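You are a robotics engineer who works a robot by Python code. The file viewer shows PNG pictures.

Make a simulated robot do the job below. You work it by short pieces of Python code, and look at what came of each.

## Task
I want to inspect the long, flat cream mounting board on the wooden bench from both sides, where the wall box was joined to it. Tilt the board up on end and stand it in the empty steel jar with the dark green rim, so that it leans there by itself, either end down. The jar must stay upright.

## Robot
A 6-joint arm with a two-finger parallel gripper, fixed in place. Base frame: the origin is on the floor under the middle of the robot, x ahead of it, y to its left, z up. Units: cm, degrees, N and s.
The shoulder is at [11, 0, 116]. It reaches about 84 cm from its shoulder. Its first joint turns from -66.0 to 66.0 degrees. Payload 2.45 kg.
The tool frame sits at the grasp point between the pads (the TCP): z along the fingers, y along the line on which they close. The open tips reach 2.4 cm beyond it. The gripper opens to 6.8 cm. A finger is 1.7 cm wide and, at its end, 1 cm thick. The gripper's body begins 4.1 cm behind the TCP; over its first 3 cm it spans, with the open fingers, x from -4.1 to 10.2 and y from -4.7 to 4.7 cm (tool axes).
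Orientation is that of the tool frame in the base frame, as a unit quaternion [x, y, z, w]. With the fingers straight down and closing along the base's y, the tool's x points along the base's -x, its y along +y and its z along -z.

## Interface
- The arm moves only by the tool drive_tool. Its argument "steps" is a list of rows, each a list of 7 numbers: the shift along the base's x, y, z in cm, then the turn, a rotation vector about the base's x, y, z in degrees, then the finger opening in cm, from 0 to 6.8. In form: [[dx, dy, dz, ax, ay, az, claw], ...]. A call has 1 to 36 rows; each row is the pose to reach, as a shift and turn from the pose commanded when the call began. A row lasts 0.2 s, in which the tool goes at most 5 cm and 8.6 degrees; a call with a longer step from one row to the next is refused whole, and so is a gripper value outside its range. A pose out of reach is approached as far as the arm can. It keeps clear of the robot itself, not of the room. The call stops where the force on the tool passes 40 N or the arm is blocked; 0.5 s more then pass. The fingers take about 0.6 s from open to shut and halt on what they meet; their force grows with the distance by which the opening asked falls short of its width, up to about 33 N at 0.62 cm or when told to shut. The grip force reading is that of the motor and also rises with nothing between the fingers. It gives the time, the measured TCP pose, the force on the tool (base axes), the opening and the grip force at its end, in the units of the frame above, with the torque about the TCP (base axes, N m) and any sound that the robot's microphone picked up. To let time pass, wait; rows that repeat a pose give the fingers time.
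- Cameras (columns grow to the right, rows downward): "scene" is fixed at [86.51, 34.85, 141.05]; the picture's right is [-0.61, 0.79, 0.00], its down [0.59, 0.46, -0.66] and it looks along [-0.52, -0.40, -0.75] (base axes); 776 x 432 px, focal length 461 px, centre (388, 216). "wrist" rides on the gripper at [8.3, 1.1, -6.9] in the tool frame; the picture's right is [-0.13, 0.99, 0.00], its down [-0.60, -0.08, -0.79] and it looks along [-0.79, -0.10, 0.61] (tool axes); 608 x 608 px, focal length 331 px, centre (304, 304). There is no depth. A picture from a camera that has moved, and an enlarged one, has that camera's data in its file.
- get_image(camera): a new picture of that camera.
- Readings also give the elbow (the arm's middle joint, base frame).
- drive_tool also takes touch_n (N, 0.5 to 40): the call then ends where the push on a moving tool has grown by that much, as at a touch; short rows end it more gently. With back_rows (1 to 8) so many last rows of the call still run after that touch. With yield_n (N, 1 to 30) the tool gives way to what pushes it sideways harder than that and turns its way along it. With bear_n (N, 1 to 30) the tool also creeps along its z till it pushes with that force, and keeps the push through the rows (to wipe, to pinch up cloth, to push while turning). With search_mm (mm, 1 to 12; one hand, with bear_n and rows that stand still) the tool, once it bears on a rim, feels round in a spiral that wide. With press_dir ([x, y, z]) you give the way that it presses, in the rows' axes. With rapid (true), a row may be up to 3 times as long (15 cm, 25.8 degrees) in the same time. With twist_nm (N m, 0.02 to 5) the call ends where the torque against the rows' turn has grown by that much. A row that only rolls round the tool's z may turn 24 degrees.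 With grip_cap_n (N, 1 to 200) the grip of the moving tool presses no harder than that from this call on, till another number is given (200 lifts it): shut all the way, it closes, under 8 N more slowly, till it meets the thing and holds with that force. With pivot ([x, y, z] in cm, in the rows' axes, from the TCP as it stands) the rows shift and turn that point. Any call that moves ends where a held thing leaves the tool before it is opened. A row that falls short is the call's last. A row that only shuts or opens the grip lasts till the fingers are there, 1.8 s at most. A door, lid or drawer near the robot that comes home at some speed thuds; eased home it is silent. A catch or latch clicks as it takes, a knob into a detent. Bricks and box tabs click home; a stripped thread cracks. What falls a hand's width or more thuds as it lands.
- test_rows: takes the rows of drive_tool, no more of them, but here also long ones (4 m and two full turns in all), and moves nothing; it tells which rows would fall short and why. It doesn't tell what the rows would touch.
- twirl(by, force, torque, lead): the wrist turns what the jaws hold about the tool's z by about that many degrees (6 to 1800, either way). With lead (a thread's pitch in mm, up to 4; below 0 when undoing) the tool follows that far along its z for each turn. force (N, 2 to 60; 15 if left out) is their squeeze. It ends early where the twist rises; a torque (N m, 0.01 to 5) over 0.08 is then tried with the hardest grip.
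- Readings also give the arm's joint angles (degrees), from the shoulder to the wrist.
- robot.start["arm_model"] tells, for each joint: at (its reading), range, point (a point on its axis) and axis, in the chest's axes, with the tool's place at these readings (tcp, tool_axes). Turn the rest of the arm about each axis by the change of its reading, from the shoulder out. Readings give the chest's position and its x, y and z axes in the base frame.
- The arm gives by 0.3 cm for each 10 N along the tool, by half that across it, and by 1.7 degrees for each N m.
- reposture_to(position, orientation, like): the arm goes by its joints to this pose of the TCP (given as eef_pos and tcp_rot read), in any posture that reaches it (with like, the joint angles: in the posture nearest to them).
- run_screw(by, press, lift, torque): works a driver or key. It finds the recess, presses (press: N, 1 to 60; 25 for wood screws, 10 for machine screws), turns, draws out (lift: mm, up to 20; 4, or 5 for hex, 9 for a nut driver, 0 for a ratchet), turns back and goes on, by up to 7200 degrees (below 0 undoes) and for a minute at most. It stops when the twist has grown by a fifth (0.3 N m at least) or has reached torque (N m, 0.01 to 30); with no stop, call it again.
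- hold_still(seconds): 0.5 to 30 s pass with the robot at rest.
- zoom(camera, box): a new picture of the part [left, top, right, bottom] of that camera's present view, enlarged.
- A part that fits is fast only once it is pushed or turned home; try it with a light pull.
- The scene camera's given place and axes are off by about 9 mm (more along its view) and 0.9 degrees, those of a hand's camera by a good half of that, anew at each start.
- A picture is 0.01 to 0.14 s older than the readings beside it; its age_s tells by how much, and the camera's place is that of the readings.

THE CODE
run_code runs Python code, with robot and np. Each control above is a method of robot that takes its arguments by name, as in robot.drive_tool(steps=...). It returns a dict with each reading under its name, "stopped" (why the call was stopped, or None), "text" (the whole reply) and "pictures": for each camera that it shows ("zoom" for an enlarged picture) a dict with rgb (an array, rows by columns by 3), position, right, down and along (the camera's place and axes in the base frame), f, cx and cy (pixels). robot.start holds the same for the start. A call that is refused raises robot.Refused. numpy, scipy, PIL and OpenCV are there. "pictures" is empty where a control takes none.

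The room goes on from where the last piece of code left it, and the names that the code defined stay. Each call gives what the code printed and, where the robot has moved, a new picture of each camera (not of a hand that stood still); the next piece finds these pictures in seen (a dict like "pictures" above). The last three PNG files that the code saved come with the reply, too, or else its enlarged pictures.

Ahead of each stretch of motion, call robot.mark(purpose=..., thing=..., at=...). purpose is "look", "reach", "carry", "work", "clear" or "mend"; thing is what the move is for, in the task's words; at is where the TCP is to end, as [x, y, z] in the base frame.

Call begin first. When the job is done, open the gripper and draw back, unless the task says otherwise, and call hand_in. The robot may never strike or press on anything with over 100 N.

Request:
begin()

```text
The code runs in /workdir/runs/start0.
time_s: 0.0
eef_pos: [39.98, 17.36, 104.12]
tcp_rot: [-0.001, 1.0, 0.001, 0.0]
wrist_force: [0.0, -0.1, -0.3]
moment: [0.0, 0.0, 0.01]
grip_width: 6.8
grasp_force: 0.1
joint angles: [-31.0, 12.4, 0.0, 127.8, 0.1, 39.7, 30.9]
elbow: [19.19, 5.22, 146.48]
chest position: [10.98, -0.08, 116.04]
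chest axes: [[1.0, 0.0, 0.0], [0.0, 1.0, 0.0], [0.0, 0.0, 1.0]]
at 0 s; pictures: scene, wrist
```

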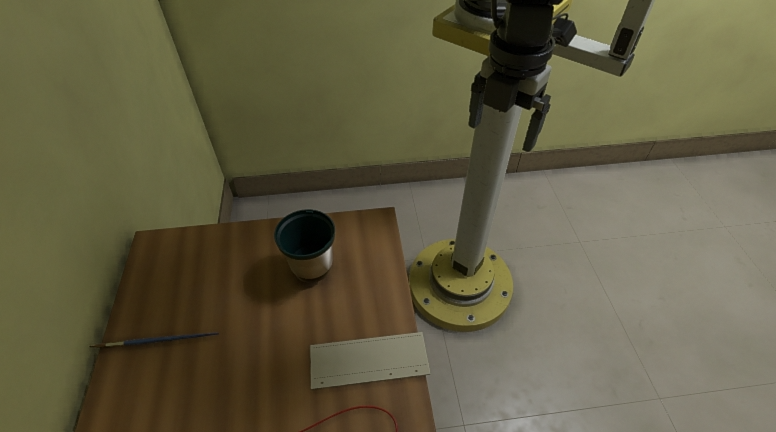

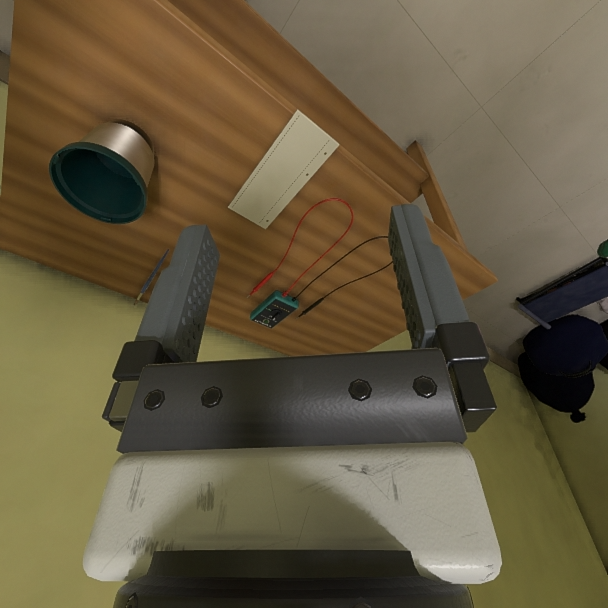

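```python
import json
from PIL import Image
s=robot.start
print(s.keys())
print(s['arm_model'])
for k,p in s['pictures'].items():
    print(k,{a:b for a,b in p.items() if a!='rgb'})
z1=robot.zoom(camera='scene',box=[290,310,450,410])
z2=robot.zoom(camera='scene',box=[250,190,370,300])
z3=robot.zoom(camera='wrist',box=[210,90,370,250])
for z in (z1,z2,z3):
    p=z['pictures']['zoom']; print(p['rgb'].shape,{a:b for a,b in p.items() if a!='rgb'})
```

```text
dict_keys(['stopped', 'text', 'time_s', 'eef_pos', 'tcp_rot', 'wrist_force', 'moment', 'grip_width', 'grasp_force', 'joint angles', 'elbow', 'chest position', 'chest axes', 'pictures', 'arm_model'])
{'at': [-30.99, 12.38, 0.0, 127.8, 0.13, 39.74, 30.87], 'range': [[-64.0, 64.0], [-18.0, 155.0], [0.0, 0.0], [2.0, 147.0], [-164.0, 164.0], [-115.0, 115.0], [-172.0, 172.0]], 'point': [[0.0, 0.0, -11.8], [0.0, 0.0, 0.0], [1.75, 1.05, 9.28], [8.22, 4.94, 30.33], [16.14, 9.69, 23.73], [28.95, 17.39, 5.8], [28.95, 17.4, -0.8]], 'axis': [[0.0, 0.0, -1.0], [-0.5148, 0.8573, 0.0], [0.0, 0.0, 0.0], [-0.5148, 0.8573, 0.0], [0.549, 0.3297, -0.7681], [-0.5134, 0.8582, 0.0014], [0.0005, 0.0019, -1.0]], 'slides': [False, False, False, False, False, False, False], 'tcp': [28.96, 17.42, -11.9], 'tool_axes': [[-1.0, -0.0003, -0.0005], [-0.0003, 1.0, 0.0019], [0.0005, 0.0019, -1.0]]}
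scene {'position': array([ 86.51,  34.85, 141.05]), 'right': array([-0.6127,  0.7903,  0.    ]), 'down': array([ 0.5934,  0.4601, -0.6605]), 'along': array([-0.522 , -0.4047, -0.7508]), 'f': 460.6, 'cx': 388.0, 'cy': 216.0, 'age_s': 0.066}
wrist {'position': array([ 31.7 ,  18.61, 110.94]), 'right': array([0.1283, 0.9918, 0.0021]), 'down': array([ 0.6036, -0.0798,  0.7932]), 'along': array([ 0.7869, -0.1006, -0.6089]), 'f': 331.2, 'cx': 304.0, 'cy': 304.0, 'age_s': 0.07}
(432, 776, 3) {'position': array([ 86.51,  34.85, 141.05]), 'right': array([-0.6127,  0.7903,  0.    ]), 'down': array([ 0.5934,  0.4601, -0.6605]), 'along': array([-0.522 , -0.4047, -0.7508]), 'f': 1989.7, 'cx': 465.8, 'cy': -406.1, 'age_s': 0.066}
(432, 776, 3) {'position': array([ 86.51,  34.85, 141.05]), 'right': array([-0.6127,  0.7903,  0.    ]), 'down': array([ 0.5934,  0.4601, -0.6605]), 'along': array([-0.522 , -0.4047, -0.7508]), 'f': 1808.8, 'cx': 694.3, 'cy': 102.1, 'age_s': 0.066}
(608, 608, 3) {'position': array([ 31.7 ,  18.61, 110.94]), 'right': array([0.1283, 0.9918, 0.0021]), 'down': array([ 0.6036, -0.0798,  0.7932]), 'along': array([ 0.7869, -0.1006, -0.6089]), 'f': 1258.5, 'cx': 357.2, 'cy': 813.2, 'age_s': 0.07}
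at 0 s; pictures: 002_zoom.png, 003_zoom.png, 004_zoom.png
```

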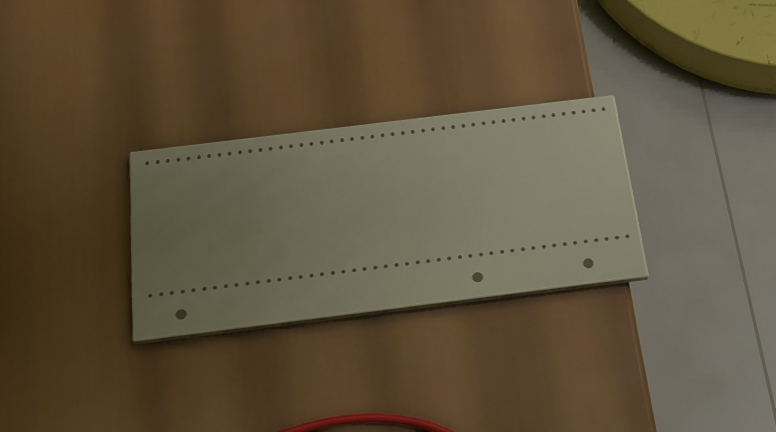

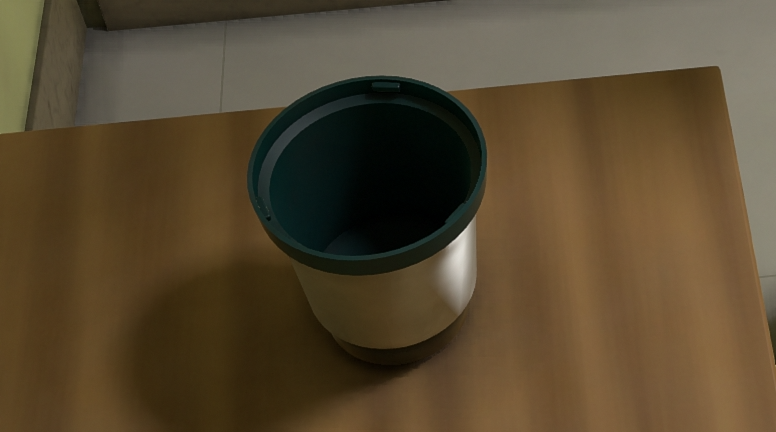

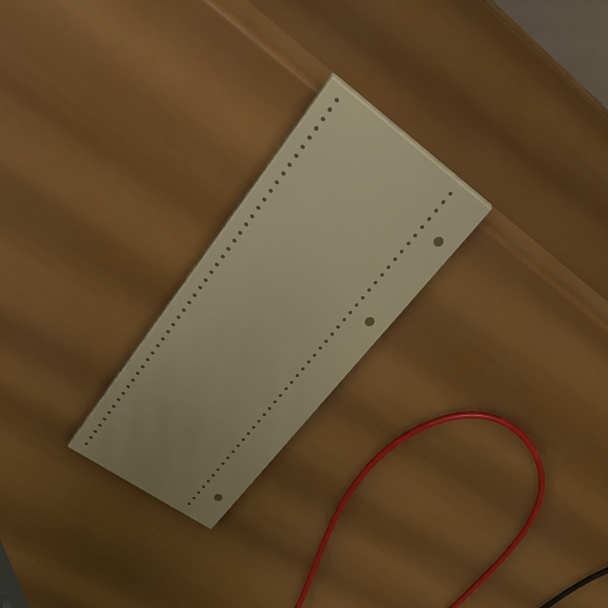

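```python
np.set_printoptions(precision=2,suppress=True)
def ray(p,u,v):
    d=p['along']+p['right']*(u-p['cx'])/p['f']+p['down']*(v-p['cy'])/p['f']
    return np.array(p['position'],float),d/np.linalg.norm(d)
def tri(rs):
    A=np.zeros((3,3));b=np.zeros(3)
    for o,d in rs:
        M=np.eye(3)-np.outer(d,d);A+=M;b+=M@o
    x=np.linalg.solve(A,b)
    return x,[float(np.linalg.norm(np.cross(x-o,d))) for o,d in rs]
def onz(p,u,v,z):
    o,d=ray(p,u,v);return o+d*(z-o[2])/d[2]
def proj(p,X):
    d=np.array(X)-p['position'];w=d@p['along']
    return np.stack([p['cx']+p['f']*(d@p['right'])/w,p['cy']+p['f']*(d@p['down'])/w],-1)
P1,P2,P3=[z['pictures']['zoom'] for z in (z1,z2,z3)]
S0=s['pictures']['scene'];W0=s['pictures']['wrist']
pts={'A':((130.5,152.5),(68,446)),'B':((613,96),(333,75)),'C':((648,277),(491,208)),'D':((133,342),(212,528)),
'd1':((181,314),(218,497)),'d2':((477.5,277),(369.5,321.5)),'d3':((588,263.5),(438.5,241.5))}
X={}
for k,(a,b) in pts.items():
    X[k],e=tri([ray(P1,*a),ray(P3,*b)]);print(k,X[k],e)
for a,b in ('AB','BC','CD','DA'): print(a,b,np.linalg.norm(X[a]-X[b]))
z4=robot.zoom(camera='wrist',box=[35,105,175,245])
z5=robot.zoom(camera='scene',box=[395,325,445,385])
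z6=robot.zoom(camera='wrist',box=[280,95,355,170])
P4,P5,P6=[z['pictures']['zoom'] for z in (z4,z5,z6)]
```

```text
A [65.33  0.75 62.4 ] [0.22054547423934884, 0.22054547423934961]
B [50.95 15.31 62.93] [0.049362331966445676, 0.0493623319664415]
C [56.53 20.8  62.72] [0.08366159867134122, 0.08366159867134239]
D [71.    6.29 62.2 ] [0.14903495488341206, 0.14903495488340976]
d1 [69.05  7.06 62.37] [0.12254415095768544, 0.1225441509576832]
d2 [60.71 15.46 62.69] [0.0143864423146514, 0.014386442314650253]
d3 [57.57 18.63 62.8 ] [0.03274062540559829, 0.03274062540560214]
A B 20.468682350552857
B C 7.831450326464401
C D 20.49862509334627
D A 7.926766101558792
at 0 s; pictures: 005_zoom.png, 006_zoom.png, 007_zoom.png
```

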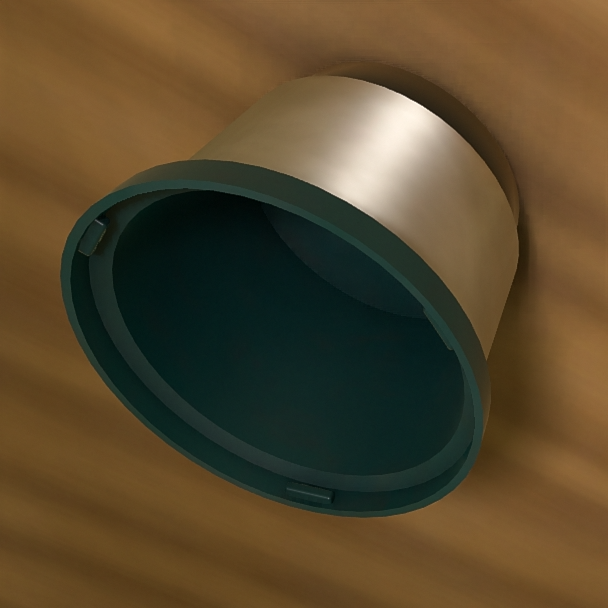

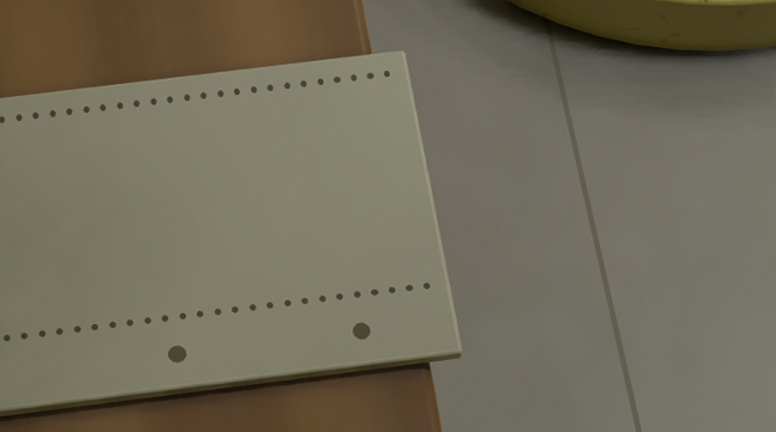

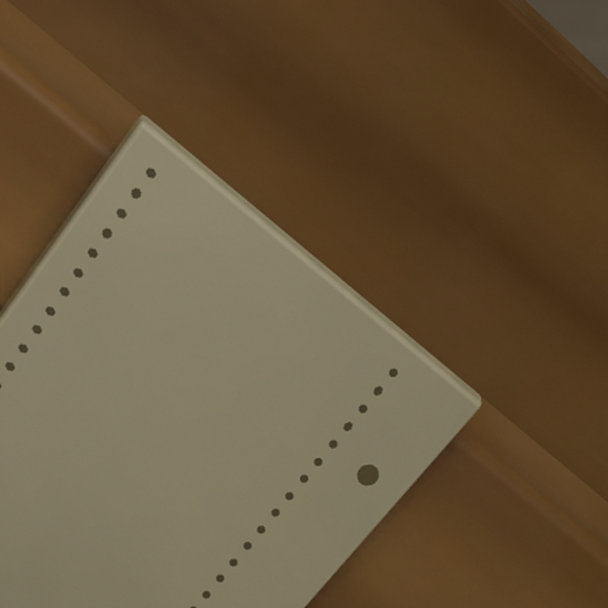

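```python
from scipy.optimize import least_squares
import cv2
z7=robot.zoom(camera='scene',box=[265,203,345,287]);P7=z7['pictures']['zoom']
def save(p,name,gain=1,gamma=1,scale=1):
    a=np.clip((p['rgb']/255.)**gamma*gain,0,1)*255
    im=Image.fromarray(a.astype(np.uint8))
    if scale!=1: im=im.resize((int(im.width*scale),int(im.height*scale)),Image.BICUBIC)
    im.save(name)
save(P7,'a.png',1.1,0.5,2);save(P4,'b.png',1.1,0.5,2)
```

```text
at 0 s; pictures: a.png, b.png
```

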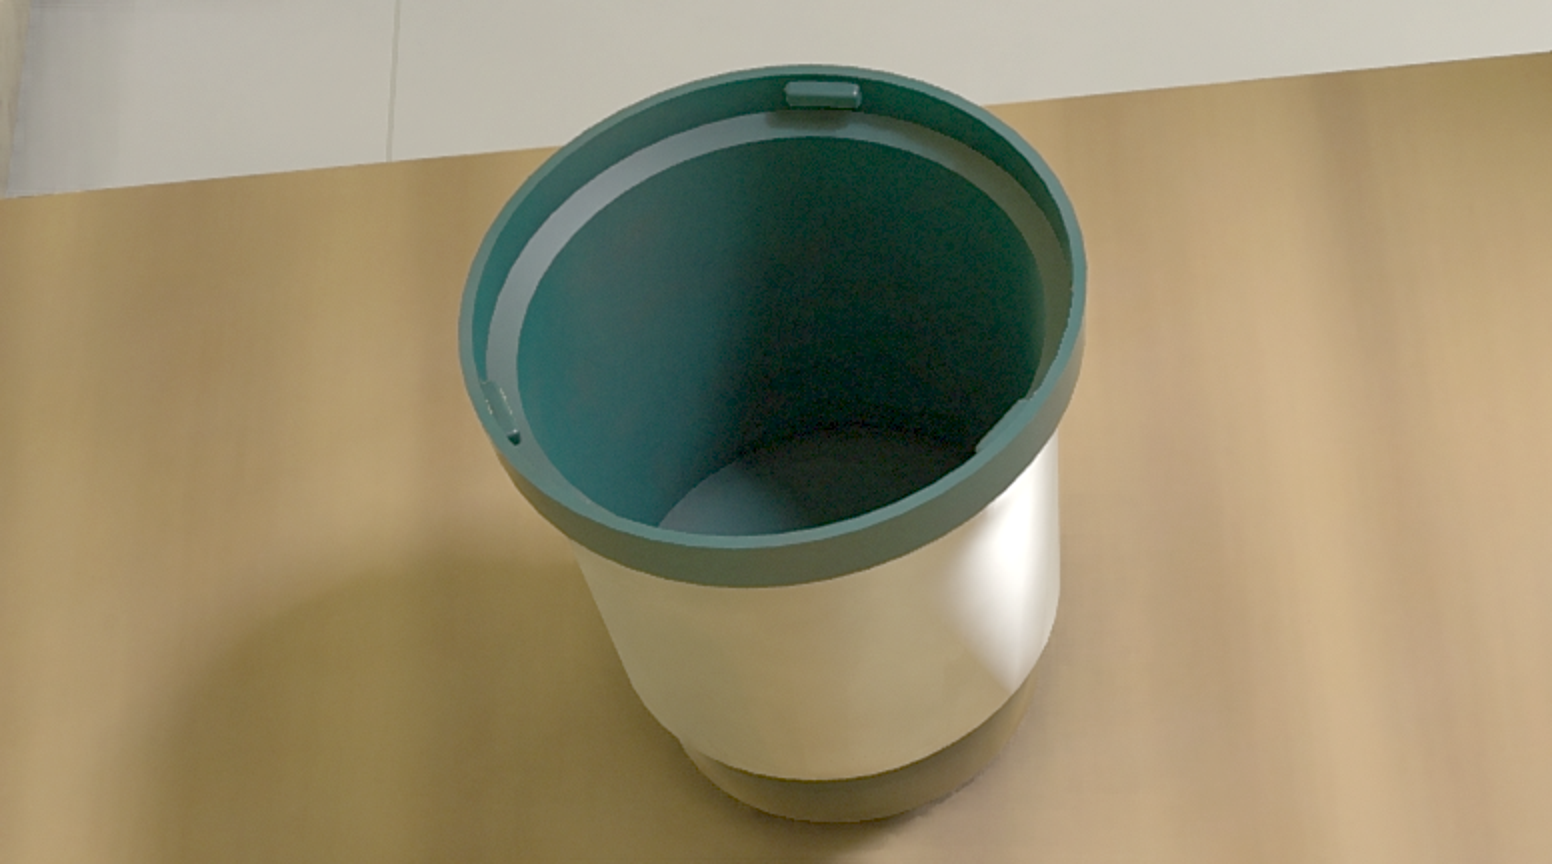

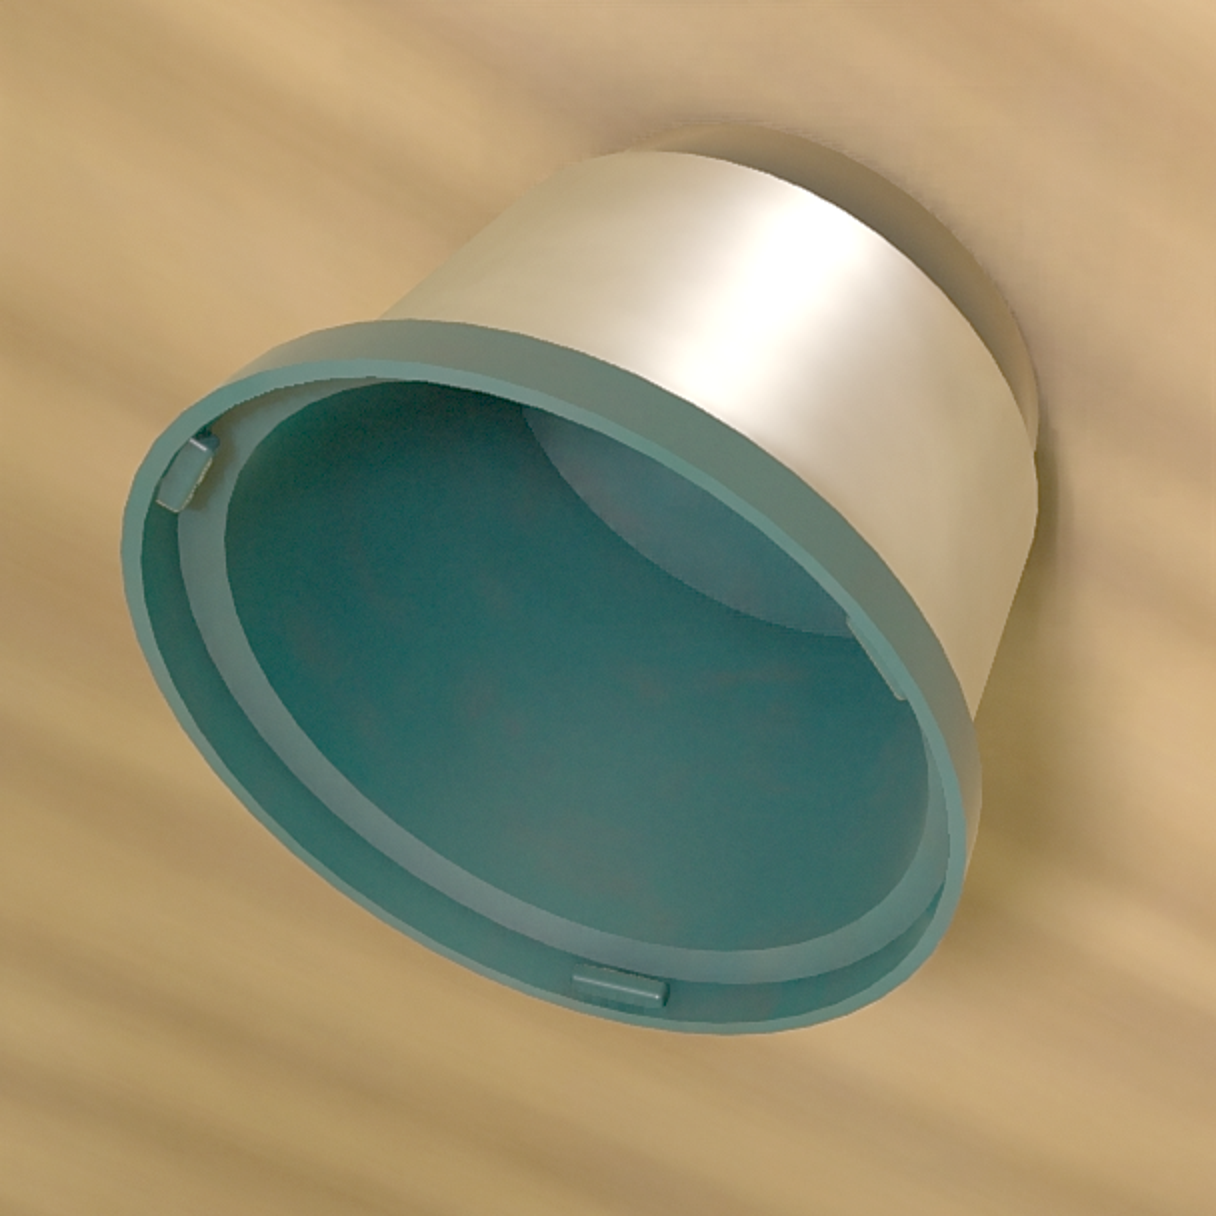

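```python
def fitc(obs,x0,fix=None):
    def res(x):
        c=x if fix is None else fix(x)
        r=[]
        for p,uv in obs:
            for u,v in uv:
                q=onz(p,u,v,c[2]);r.append(np.hypot(q[0]-c[0],q[1]-c[1])-c[3])
        return r
    o=least_squares(res,x0);return (o.x if fix is None else np.array(fix(o.x))),np.abs(o.fun).max()
h=lambda L:[(u/2,v/2) for u,v in L]
rim_s=h([(459,335),(480,245),(556,148),(680,84),(820,65),(985,107),(1060,185),(1086,275),(1050,395),(950,487),(850,531),(730,548),(600,521),(500,440)])
rim_w=h([(121,550),(150,450),(250,378),(370,359),(550,395),(720,485),(860,610),(945,745),(966,850),(935,955),(850,1015),(730,1035),(560,1005),(380,920),(230,790),(150,665)])
c,e=fitc([(P7,rim_s),(P4,rim_w)],[50,-10,74,5]);print('rim',c,e);rimc=c
in_s=h([(518,360),(545,275),(620,195),(720,149),(820,136),(930,160),(1010,220),(1043,300),(540,450)])
in_w=h([(225,540),(250,455),(320,400),(250,645),(330,765),(450,865),(600,932),(740,950),(850,925),(915,860),(929,790)])
c,e=fitc([(P7,in_s),(P4,in_w)],[50,-10,74,5]);print('bore',c,e)
fl_s=h([(660,522),(700,482),(760,448),(850,428),(930,436)])
fl_w=h([(523,412),(560,480),(640,553),(740,610),(845,636)])
c,e=fitc([(P7,fl_s),(P4,fl_w)],[50,-10,64,4]);print('floor',c,e)
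c,e=fitc([(P7,fl_s),(P4,fl_w)],[64,4],lambda x:[rimc[0],rimc[1],x[0],x[1]]);print('floor',c,e)
b_s=h([(635,690),(700,755),(820,780),(950,745),(1030,675),(1059,600)])
b_w=h([(640,152),(720,160),(820,198),(920,275),(1000,370),(1036,470)])
c,e=fitc([(P7,b_s),(P4,b_w)],[50,-10,64,4]);print('body bottom',c,e)
f_s=h([(685,750),(740,797),(840,823),(940,800),(1010,745)])
f_w=h([(680,128),(750,123),(850,160),(940,225),(1010,310),(1038,400)])
c,e=fitc([(P7,f_s),(P4,f_w)],[50,-10,62,4]);print('foot',c,e)
for a,b in (((823,88),(183,474)),((500,408),(620,990)),((1003,425),(875,657))):
    print('lug',tri([ray(P7,a[0]/2,a[1]/2),ray(P4,b[0]/2,b[1]/2)]))
for z in (62.3,):
    print('edge scene',[onz(S0,u,v,z) for u,v in ((395,207),(417,332),(425,376),(436,431),(135,232))])
    print('edge wrist',[onz(W0,u,v,z) for u,v in ((497,280),(160,0))],onz(P6,0,60,z),onz(P6,608,545,z))
    print('brush',onz(S0,92,346,z),onz(S0,218,334,z),'red lead',onz(S0,365,407,z),onz(S0,398,430,z),onz(S0,303,431,z))
```

```text
rim [ 52.59 -10.68  73.87   5.61] 0.8396004398845225
bore [ 52.69 -10.66  72.73   4.85] 0.7247552577802452
floor [ 52.07 -10.44  60.29   7.78] 0.674598008711814
floor [ 52.59 -10.68  56.3   10.75] 0.7944220009761054
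body bottom [ 52.65 -10.78  64.63   4.32] 0.45031385382753353
foot [ 52.51 -10.35  63.86   4.31] 0.531749295584623
lug (array([ 48.46, -13.62,  73.7 ]), [0.5841576330744759, 0.5841576330744689])
lug (array([ 57.44, -13.01,  73.48]), [0.5350369963229603, 0.5350369963229528])
lug (array([52.24, -5.54, 73.74]), [0.44769689465910717, 0.44769689465911167])
edge scene [array([28.57, -8.02, 62.3 ]), array([51.21, 14.32, 62.3 ]), array([57.18, 20.28, 62.3 ]), array([63.54, 26.85, 62.3 ]), array([ 69.73, -48.89,  62.3 ])]
edge wrist [array([91.51, 53.94, 62.3 ]), array([38.14,  1.94, 62.3 ])] [49.97 13.09 62.3 ] [59.83 23.04 62.3 ]
brush [ 89.81 -30.92  62.3 ] [ 74.2  -14.67  62.3 ] red lead [67.66 15.38 62.3 ] [67.18 21.91 62.3 ] [76.7   9.88 62.3 ]
at 0 s; pictures: none, as the robot has not moved
```

```python
from scipy.spatial.transform import Rotation as Rot, Slerp
am=s['arm_model'];CH=np.array(s['chest position'])
q0=np.array(am['at']);PT=np.array(am['point']);AX=np.array(am['axis']);RG=np.array(am['range'])
J=[0,1,3,4,5,6]
def fk(q,full=False):
    R=np.eye(3);t=np.zeros(3);pts=[]
    for i in J:
        pts.append(R@PT[i]+t+CH)
        Ri=Rot.from_rotvec(AX[i]/np.linalg.norm(AX[i])*np.radians(q[i]-q0[i])).as_matrix()
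        t=t+R@(PT[i]-Ri@PT[i]);R=R@Ri
    p=R@np.array(am['tcp'])+t+CH;Rt=R@np.array(am['tool_axes']).T
    return (p,Rt,pts) if full else (p,Rt)
def ik(p,R,qi):
    def res(x):
        q=np.zeros(7);q[J]=x;a,b=fk(q)
        return np.r_[a-p,Rot.from_matrix(b@R.T).as_rotvec()*30]
    o=least_squares(res,np.clip(np.array(qi)[J],RG[J,0]+.01,RG[J,1]-.01),bounds=(RG[J,0],RG[J,1]))
    q=np.zeros(7);q[J]=o.x;return q,np.linalg.norm(o.fun)
Z=np.array([0,0,1.])
u=(X['B']+X['C']-X['A']-X['D']);u[2]=0;u/=np.linalg.norm(u);v=np.cross(u,Z)
print(u,v)
def frame(z,y):
    z=z/np.linalg.norm(z);y=y-z*(y@z);y/=np.linalg.norm(y);return np.stack([np.cross(y,z),y,z],1)
far=(X['A']+X['D'])/2;near=(X['B']+X['C'])/2
for a in (10,15,20,25,30):
    r=np.radians(a);R=frame(-np.sin(r)*u-np.cos(r)*Z,v)
    tip=far-1.5*u;tip[2]=61.8
    print('push',a,*ik(tip-R@[.85,0,2.4],R,q0))
for ph in (0,10,20,25,30,35,45):
    r=np.radians(ph);R=frame(-np.cos(r)*u+np.sin(r)*v,Z)
    p=near+3.7*u;p[2]=62.3
    for qi in ([-40,100,0,40,80,70,0],[-40,100,0,40,-80,70,0],[-40,100,0,40,40,-70,0]):
        print('grasp',ph,*ik(p,R,qi))
zz=robot.zoom(camera='wrist',box=[130,190,250,380]);zz2=robot.zoom(camera='wrist',box=[370,180,490,370]);zz3=robot.zoom(camera='scene',box=[455,50,565,160])
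PF1,PF2,PF3=[z['pictures']['zoom'] for z in (zz,zz2,zz3)]
```

```text
[-0.7   0.71  0.  ] [ 0.71  0.7  -0.  ]
push 10 [ -4.49 112.55   0.    16.71 -10.83  44.75  56.99] 6.350810163905548e-12
push 15 [ -5.85 106.99   0.    28.79 -19.86  36.31  66.3 ] 1.7669856711761226e-12
push 20 [ -7.24 104.77   0.    34.67 -30.91  31.84  77.66] 5.687308106090276e-14
push 25 [ -8.65 103.75   0.    38.4  -43.53  29.69  90.65] 5.202562748387507e-14
push 30 [-10.05 103.55   0.    40.73 -56.28  29.59 103.79] 3.588139498015104e-14
grasp 0 [-50.32 135.96   0.     9.95  94.38 -90.78  56.03] 2.379505180187944
grasp 0 [ -50.33  135.96    0.      9.93  -85.62   90.78 -123.99] 2.387415041843859
grasp 0 [-50.32 135.96   0.     9.95  94.38 -90.78  56.03] 2.379505179587235
grasp 10 [-50.3  138.01   0.     9.95  86.12 -86.89  58.04] 0.7487846177184263
grasp 10 [ -50.31  138.01    0.      9.93  -93.87   86.88 -121.97] 0.7566422238196818
grasp 10 [-50.3  138.01   0.     9.95  86.12 -86.89  58.05] 0.7487846180910445
grasp 20 [-49.54 130.27   0.    28.95  75.68 -84.63  69.89] 1.3183873272994166e-12
grasp 20 [ -49.55  130.32    0.     28.84 -104.3    84.63 -110.17] 3.801780154903619e-14
grasp 20 [-49.54 130.27   0.    28.95  75.68 -84.63  69.89] 1.5529956027134268e-14
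grasp 25 [ -3.7  154.58   0.     2.   164.    71.3  -85.07] 25.310685289981784
grasp 25 [ -48.79  127.59    0.     36.14 -110.24   84.23 -105.25] 2.9852147677023297e-13
grasp 25 [-48.78 127.55   0.    36.22  69.74 -84.24  74.8 ] 1.82759946813502e-12
grasp 30 [ -3.67 122.01   0.    64.91 164.    97.09 -92.04] 22.54516896963912
grasp 30 [ -47.77  125.85    0.     41.49 -116.47   84.29 -101.31] 2.891287318490049e-14
grasp 30 [-47.75 125.82   0.    41.56  63.5  -84.3   78.72] 6.957021696182328e-14
grasp 35 [ -5.54 122.01   0.    63.84 164.    95.96 -91.71] 20.427296811772493
grasp 35 [ -46.44  124.67    0.     45.73 -122.99   84.74  -98.05] 3.434610542481457e-14
grasp 35 [-46.43 124.64   0.    45.78  56.98 -84.75  81.98] 3.352101334066476e-14
grasp 45 [ -9.1  122.08   0.    61.95 164.    94.06 -91.15] 16.16052634214412
grasp 45 [ -42.86  123.27    0.     51.98 -136.85   86.53  -93.25] 3.532971480334741e-12
grasp 45 [-42.84 123.24   0.    52.02  43.13 -86.54  86.76] 5.817911662947059e-14
at 0 s; pictures: 009_zoom.png, 010_zoom.png, 011_zoom.png
```

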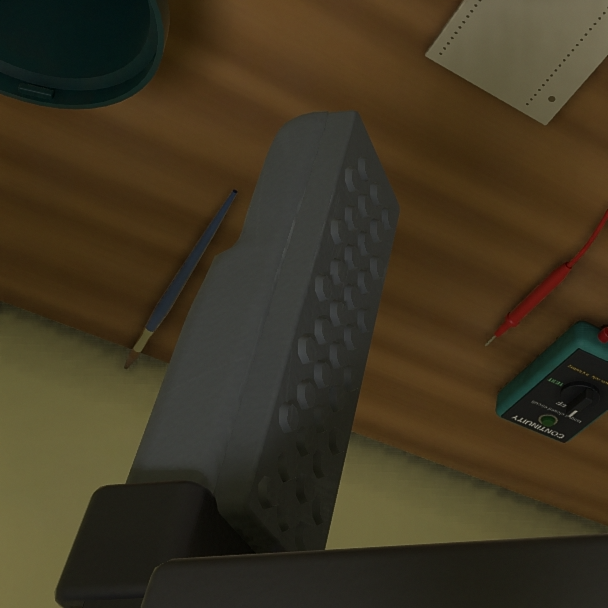

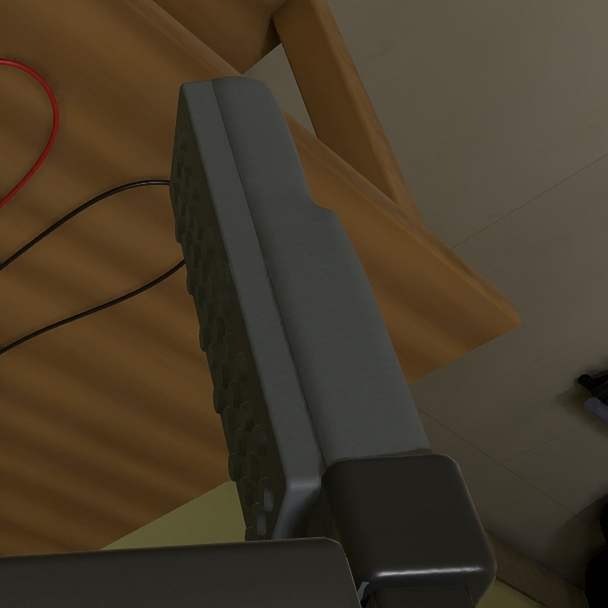

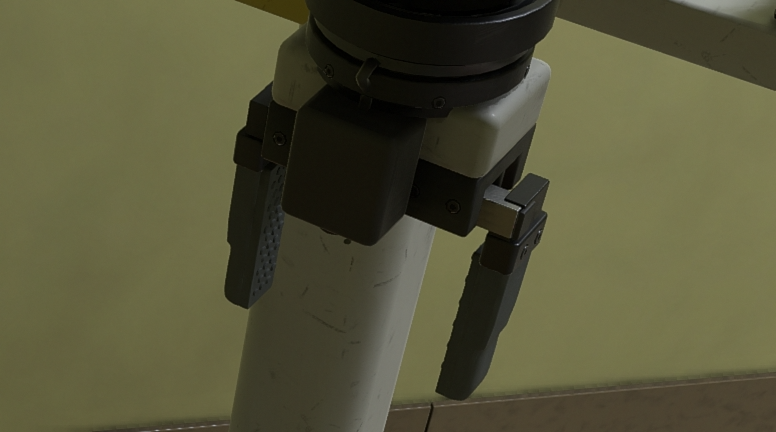

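```python
def pose(r): return np.array(r['eef_pos'],float),Rot.from_quat(r['tcp_rot']).as_matrix()
p0,R0=pose(s)
for y,P in ((-3.4,PF1),(3.4,PF2)):
    print([proj(P,p0+R0@[x,y,2.4]) for x in (.85,-.85)],[proj(PF3,p0+R0@[x,y,2.4]) for x in (.85,-.85)])
def ease(t,k=0.25):
    # trapezoid speed
    vm=1/(1-k)
    return np.where(t<k,vm*t*t/(2*k),np.where(t>1-k,1-vm*(1-t)**2/(2*k),vm*(t-k/2)))
def sm(t,a=0,b=1,k=0.25): return ease(np.clip((t-a)/(b-a),0,1),k)
def bez(C,t):
    C=[np.array(c,float) for c in C]
    while len(C)>1: C=[a+(b-a)*t for a,b in zip(C[:-1],C[1:])]
    return C[0]
def slerp(Ra,Rb,t): return Rot.from_rotvec(Rot.from_matrix(Rb@Ra.T).as_rotvec()*t).as_matrix()@Ra
def torows(path,pc,Rc):
    return [[*map(float,p-pc),*map(float,np.degrees(Rot.from_matrix(R@Rc.T).as_rotvec())),float(g)] for p,R,g in path]
def check(path,pc,Rc,q,verbose=True):
    mp=mr=0
    for i,(p,R,g) in enumerate(path):
        mp=max(mp,np.linalg.norm(p-pc));mr=max(mr,np.degrees(Rot.from_matrix(R@Rc.T).magnitude()));pc,Rc=p,R
        q,e=ik(p,R,q)
        if verbose and (i%3==0 or i==len(path)-1 or e>.01): print(i,p,q.round(0),round(e,2))
    print('max step',mp,mr);return q
r=np.radians(17);Rp=frame(-np.sin(r)*u-np.cos(r)*Z,-v)
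tip=far-2.0*u;tip[2]=65.3
pp=tip-Rp@[-.85,0,2.4]
N=24
path1=[(bez([p0,p0+(pp-p0)*[.6,.6,.3],pp+[0,0,10],pp],float(ease(t))),slerp(R0,Rp,float(sm(t,0,.95,.2))),6.8+(4.0-6.8)*float(sm(t,.2,.7))) for t in np.arange(1,N+1)/N]
q=check(path1,p0,R0,q0)
rows1=torows(path1,p0,R0)
print(robot.test_rows(steps=rows1)['text'])
r=np.radians(27);Rg=frame(-np.cos(r)*u+np.sin(r)*v,Z)
pg=near+3.7*u;pg[2]=62.3
pa=pp+7*u-[0,0,3];pb=pg-7*Rg[:,2]
path=[(bez([pa,pa+[0,0,12],pb+[0,0,14]+2*u,pb],float(ease(t))),slerp(Rp,Rg,float(sm(t,0.1,1,.2))),4) for t in np.arange(1,N+1)/N]
q=check(path,pa,Rp,q)
dt=Rg.T@(-u);wt=Rg.T@v
def boardR(d,w): # tool rotation with board direction d and width direction w
    return np.stack([d,w,np.cross(d,w)],1)@np.stack([dt,wt,np.cross(dt,wt)],1).T
Rf=boardR(-Z,-u);pf=np.array([52.6,-10.7,73.8+19+3])
path=[(bez([pg,pg+[0,0,25],pf+[0,15,3],pf],float(ease(t))),slerp(Rg,Rf,float(sm(t,0.1,1,.2))),4) for t in np.arange(1,N+1)/N]
q=check(path,pg,Rg,q);print(ik(pf-[0,0,13],Rf,q))
```

```text
[array([342.63, 146.49]), array([393.17, 250.38])] [array([269.95, 313.32]), array([244.75, 338.01])]
[array([190.26, 113.89]), array([178.14, 230.46])] [array([448.91, 391.63]), array([425.22, 418.65])]
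0 [ 40.23  17.23 103.97] [-31.  13.   0. 127.   0.  40.  30.] 0.0
3 [ 43.84  15.37 101.63] [-26.  20.   0. 122.  -2.  39.  15.] 0.0
6 [50.91 11.71 96.31] [-19.  35.   0. 111.  -8.  37. -10.] 0.0
9 [57.71  8.2  89.96] [-13.  50.   0.  96. -15.  36. -31.] 0.0
12 [63.14  5.39 83.5 ] [-10.  64.   0.  81. -20.  36. -52.] 0.0
15 [67.04  3.38 77.21] [ -8.  78.   0.  65. -24.  34. -74.] 0.0
18 [69.19  2.27 71.52] [ -6.  89.   0.  52. -26.  33. -95.] 0.0
21 [69.64  2.03 68.4 ] [  -6.   96.    0.   44.  -26.   32. -107.] 0.0
23 [69.66  2.02 67.84] [  -6.   97.    0.   43.  -26.   32. -108.] 0.0
max step 3.5190518580081864 7.414195522285128
every row is in reach
0 [64.72  6.99 65.01] [-12.  96.   0.  53. -35.  26. -92.] 0.0
3 [64.39  7.26 67.3 ] [-13.  91.   0.  60. -40.  25. -88.] 0.0
6 [62.01  9.16 70.98] [-19.  84.   0.  71. -62.  31. -72.] 0.0
9 [57.53 12.72 73.1 ] [-30.  82.   0.  80. -78.  44. -63.] 0.0
12 [52.34 16.83 73.07] [-42.  86.   0.  81. -82.  59. -64.] 0.0
15 [47.69 20.48 70.87] [-53.  96.   0.  76. -84.  72. -71.] 0.0
18 [44.85 22.66 66.62] [-59. 110.   0.  62. -90.  82. -84.] 0.0
21 [44.43 22.92 63.06] [ -60.  122.    0.   49. -100.   87.  -97.] 0.0
23 [44.48 22.86 62.3 ] [ -60.  125.    0.   46. -102.   88.  -99.] 0.0
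max step 2.225598957641158 7.287729069464737
0 [51.13 20.67 62.65] [ -48.  126.    0.   40. -113.   85. -103.] 0.0
3 [51.15 20.41 67.63] [ -48.  112.    0.   61. -112.   87.  -95.] 0.0
6 [51.32 18.44 76.96] [ -47.   91.    0.   86. -105.   84.  -80.] 0.0
9 [51.62 14.29 85.28] [-43.  71.   0. 104. -99.  75. -67.] 0.0
12 [51.99  8.56 91.3 ] [-34.  54.   0. 117. -97.  63. -59.] 0.0
15 [52.32  1.74 94.96] [-21.  41.   0. 124. -97.  49. -54.] 0.0
18 [52.55 -5.46 96.26] [ -5.  33.   0. 126. -96.  32. -54.] 0.0
21 [52.6  -9.87 95.95] [  6.  32.   0. 124. -84.  19. -63.] 0.0
23 [ 52.6 -10.7  95.8] [  8.  32.   0. 123. -79.  16. -67.] 0.0
max step 3.4204317226858163 6.944444444444463
(array([   7.77,   54.94,    0.  ,  115.17, -126.24,   20.  ,  -17.77]), np.float64(1.0332762710682086e-10))
at 0 s; pictures: scene, wrist
```

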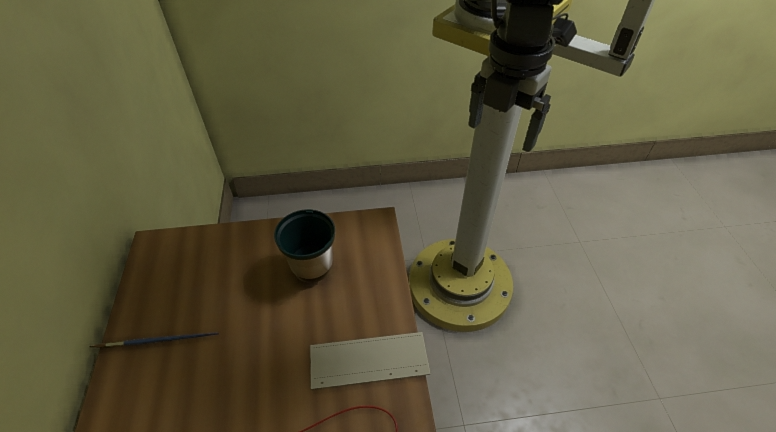

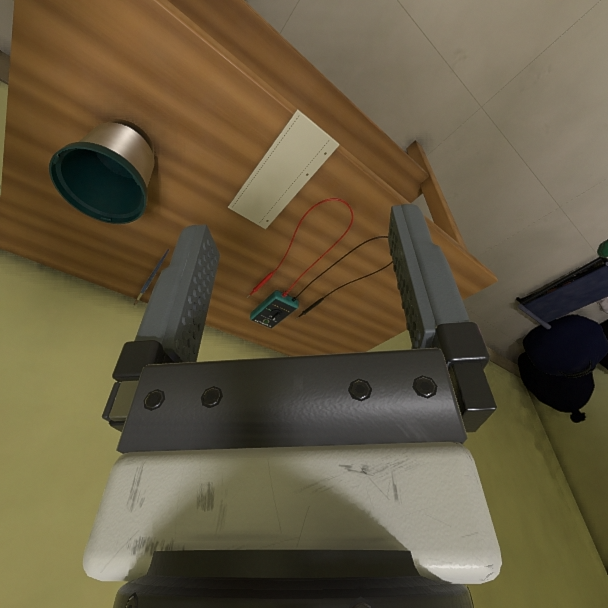

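```python
robot.mark(purpose='reach',thing='cream mounting board',at=[float(x) for x in pp])
r1=robot.drive_tool(steps=rows1);print(r1['text'])
pc,Rc=pp.copy(),Rp.copy()
print(pp,np.degrees(Rot.from_matrix(pose(r1)[1]@Rp.T).as_rotvec()))
```

```text
time_s: 5.1
eef_pos: [69.73, 2.15, 67.76]
tcp_rot: [0.914, -0.379, 0.136, 0.055]
wrist_force: [0.2, -0.3, -0.2]
moment: [0.01, -0.02, 0.02]
grip_width: 4.01
grasp_force: 0.0
joint angles: [-5.9, 97.2, 0.0, 42.8, -25.1, 31.6, -108.4]
elbow: [41.6, 3.21, 109.45]
joints allow a turn about the tool's z of: [280.0, -60.0]
chest position: [10.98, -0.08, 116.04]
chest axes: [[1.0, 0.0, 0.0], [0.0, 1.0, 0.0], [0.0, 0.0, 1.0]]
[69.66  2.02 67.84] [ 0.2  -0.01  0.17]
at 5 s; pictures: scene, wrist
```

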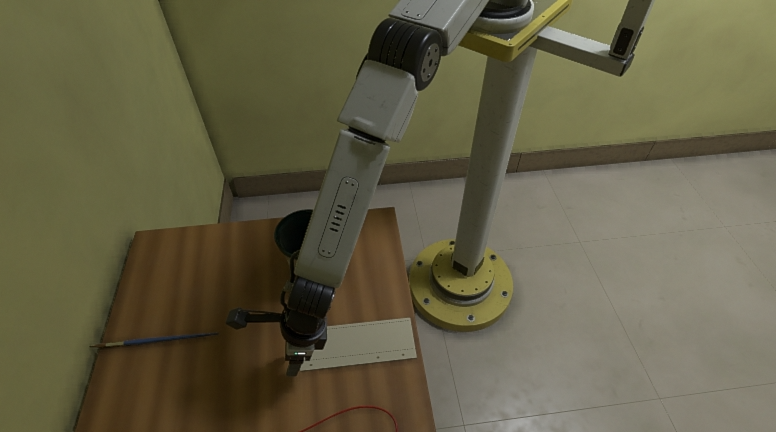

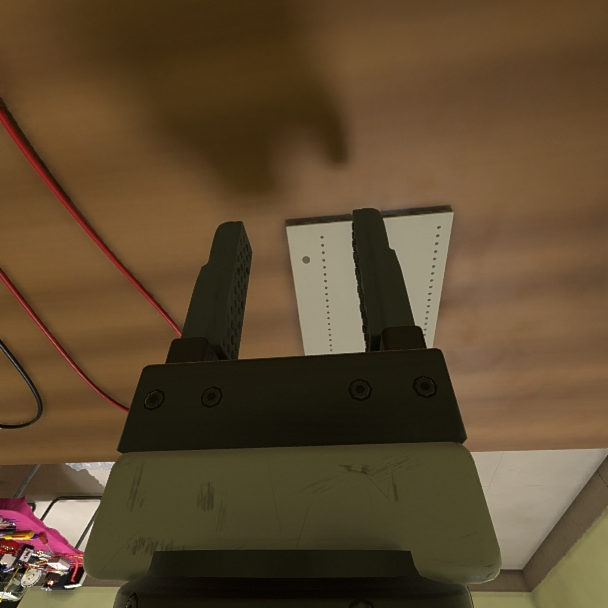

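```python
W1=seen['wrist'];S1=seen['scene']
Q1=robot.zoom(camera='scene',box=[275,300,435,390])['pictures']['zoom']
Q2=robot.zoom(camera='wrist',box=[270,170,470,370])['pictures']['zoom']
Q3=robot.zoom(camera='scene',box=[265,203,345,287])['pictures']['zoom']
```

```text
at 6 s; pictures: 016_zoom.png, 017_zoom.png, 018_zoom.png
```

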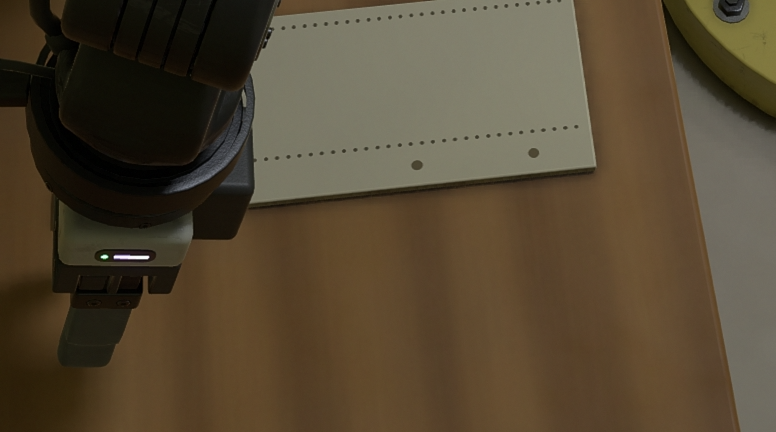

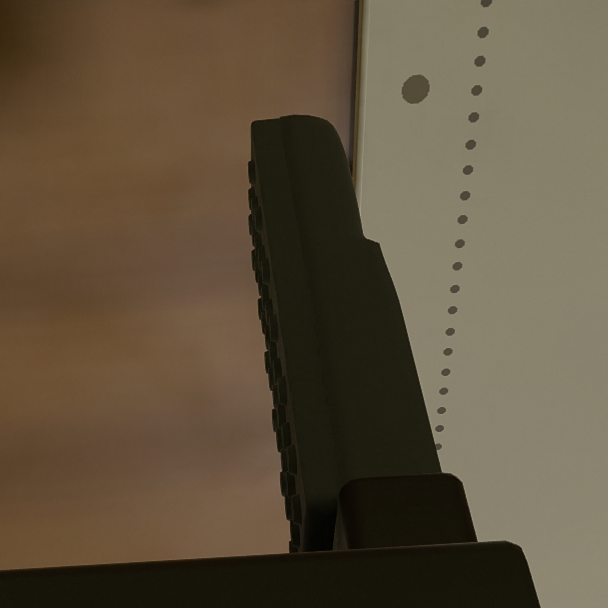

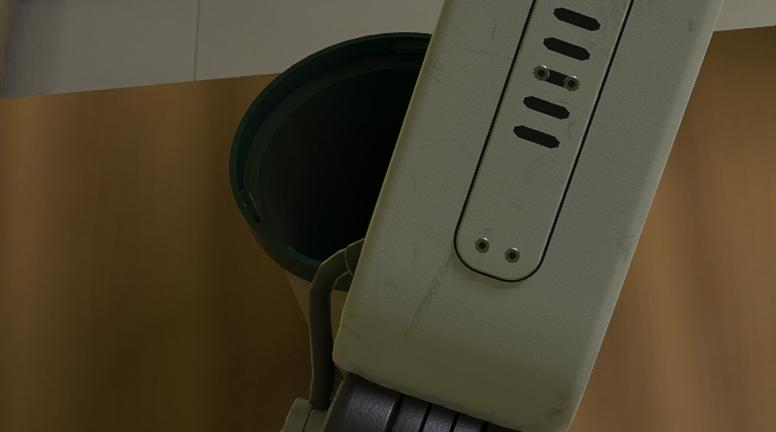

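```python
a1=robot.get_image(camera='wrist')['pictures']['wrist'];b1=robot.get_image(camera='scene')['pictures']['scene']
rr=robot.hold_still(seconds=1.0);print(rr['text'])
W2=robot.get_image(camera='wrist')['pictures']['wrist'];S2=robot.get_image(camera='scene')['pictures']['scene']
def dif(a,b):
    d=cv2.GaussianBlur(a['rgb'].astype(float).mean(2)-b['rgb'].astype(float).mean(2),(0,0),1);return (np.abs(d)>20).sum()
print(dif(a1,W2),dif(b1,S2),dif(W1,W2))
save(W2,'a.png');save(S2,'b.png',scale=2)
```

```text
time_s: 6.7
eef_pos: [69.76, 2.15, 67.81]
tcp_rot: [0.913, -0.38, 0.136, 0.054]
wrist_force: [-0.2, -0.6, -0.1]
mean force: [-0.01, 0.11, 0.21]
moment: [0.01, -0.01, -0.01]
grip_width: 4.01
grasp_force: 0.2
joint angles: [-5.9, 97.1, 0.0, 42.8, -25.2, 31.6, -108.3]
elbow: [41.6, 3.21, 109.45]
chest position: [10.98, -0.08, 116.04]
chest axes: [[1.0, 0.0, 0.0], [0.0, 1.0, 0.0], [0.0, 0.0, 1.0]]
19 0 40541
at 7 s; pictures: scene, wrist, a.png, b.png
```

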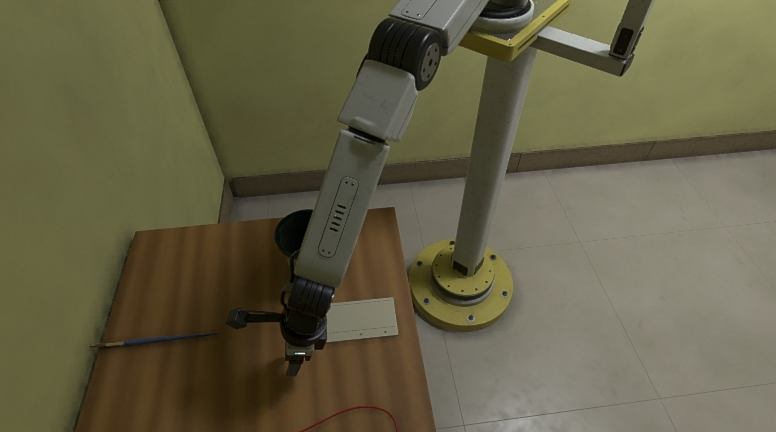

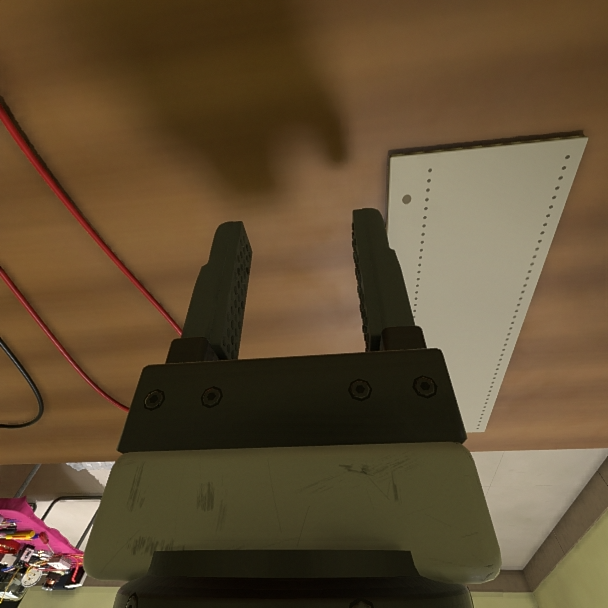

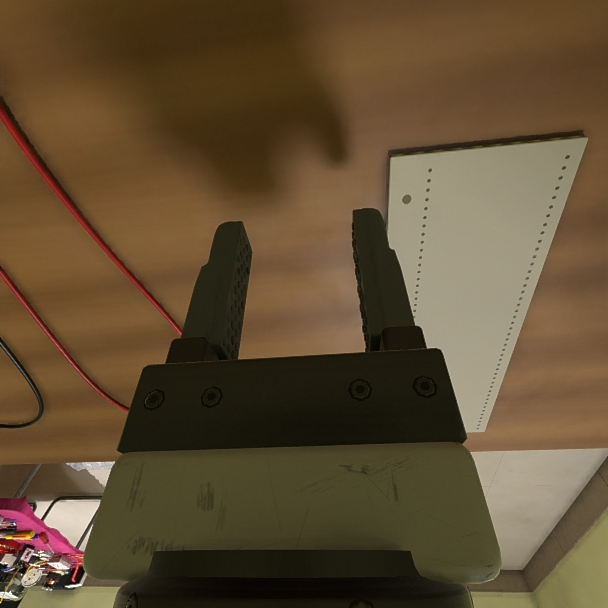

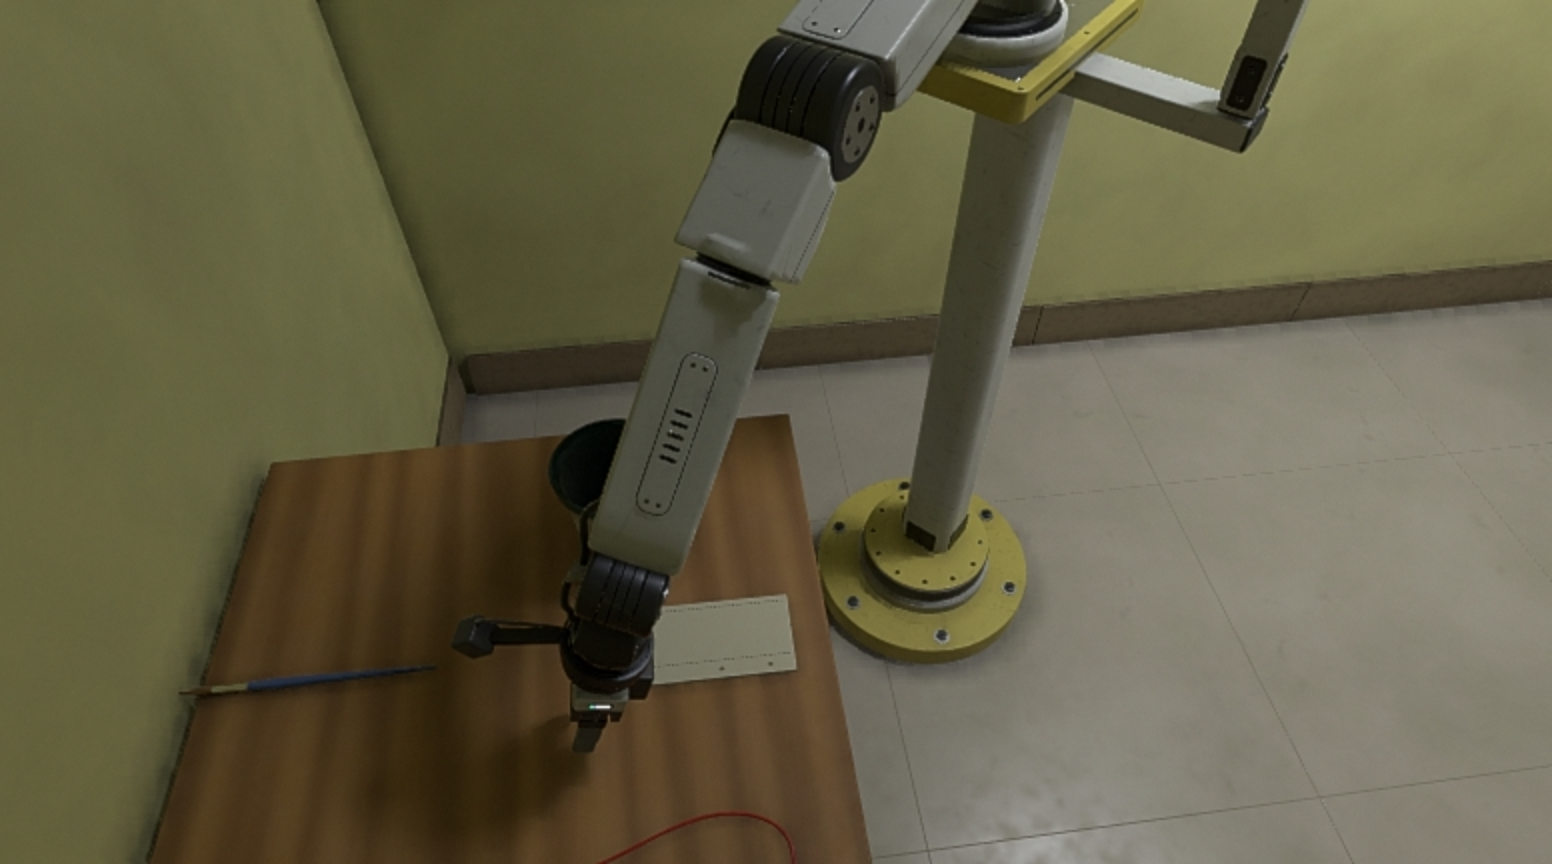

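```python
Q1=robot.zoom(camera='scene',box=[275,285,435,385])['pictures']['zoom']
Q2=robot.zoom(camera='wrist',box=[375,110,605,340])['pictures']['zoom']
Q3=robot.zoom(camera='wrist',box=[440,370,560,490])['pictures']['zoom']
p2,R2=pose(rr)
```

```text
at 7 s; pictures: 025_zoom.png, 026_zoom.png, 027_zoom.png
```

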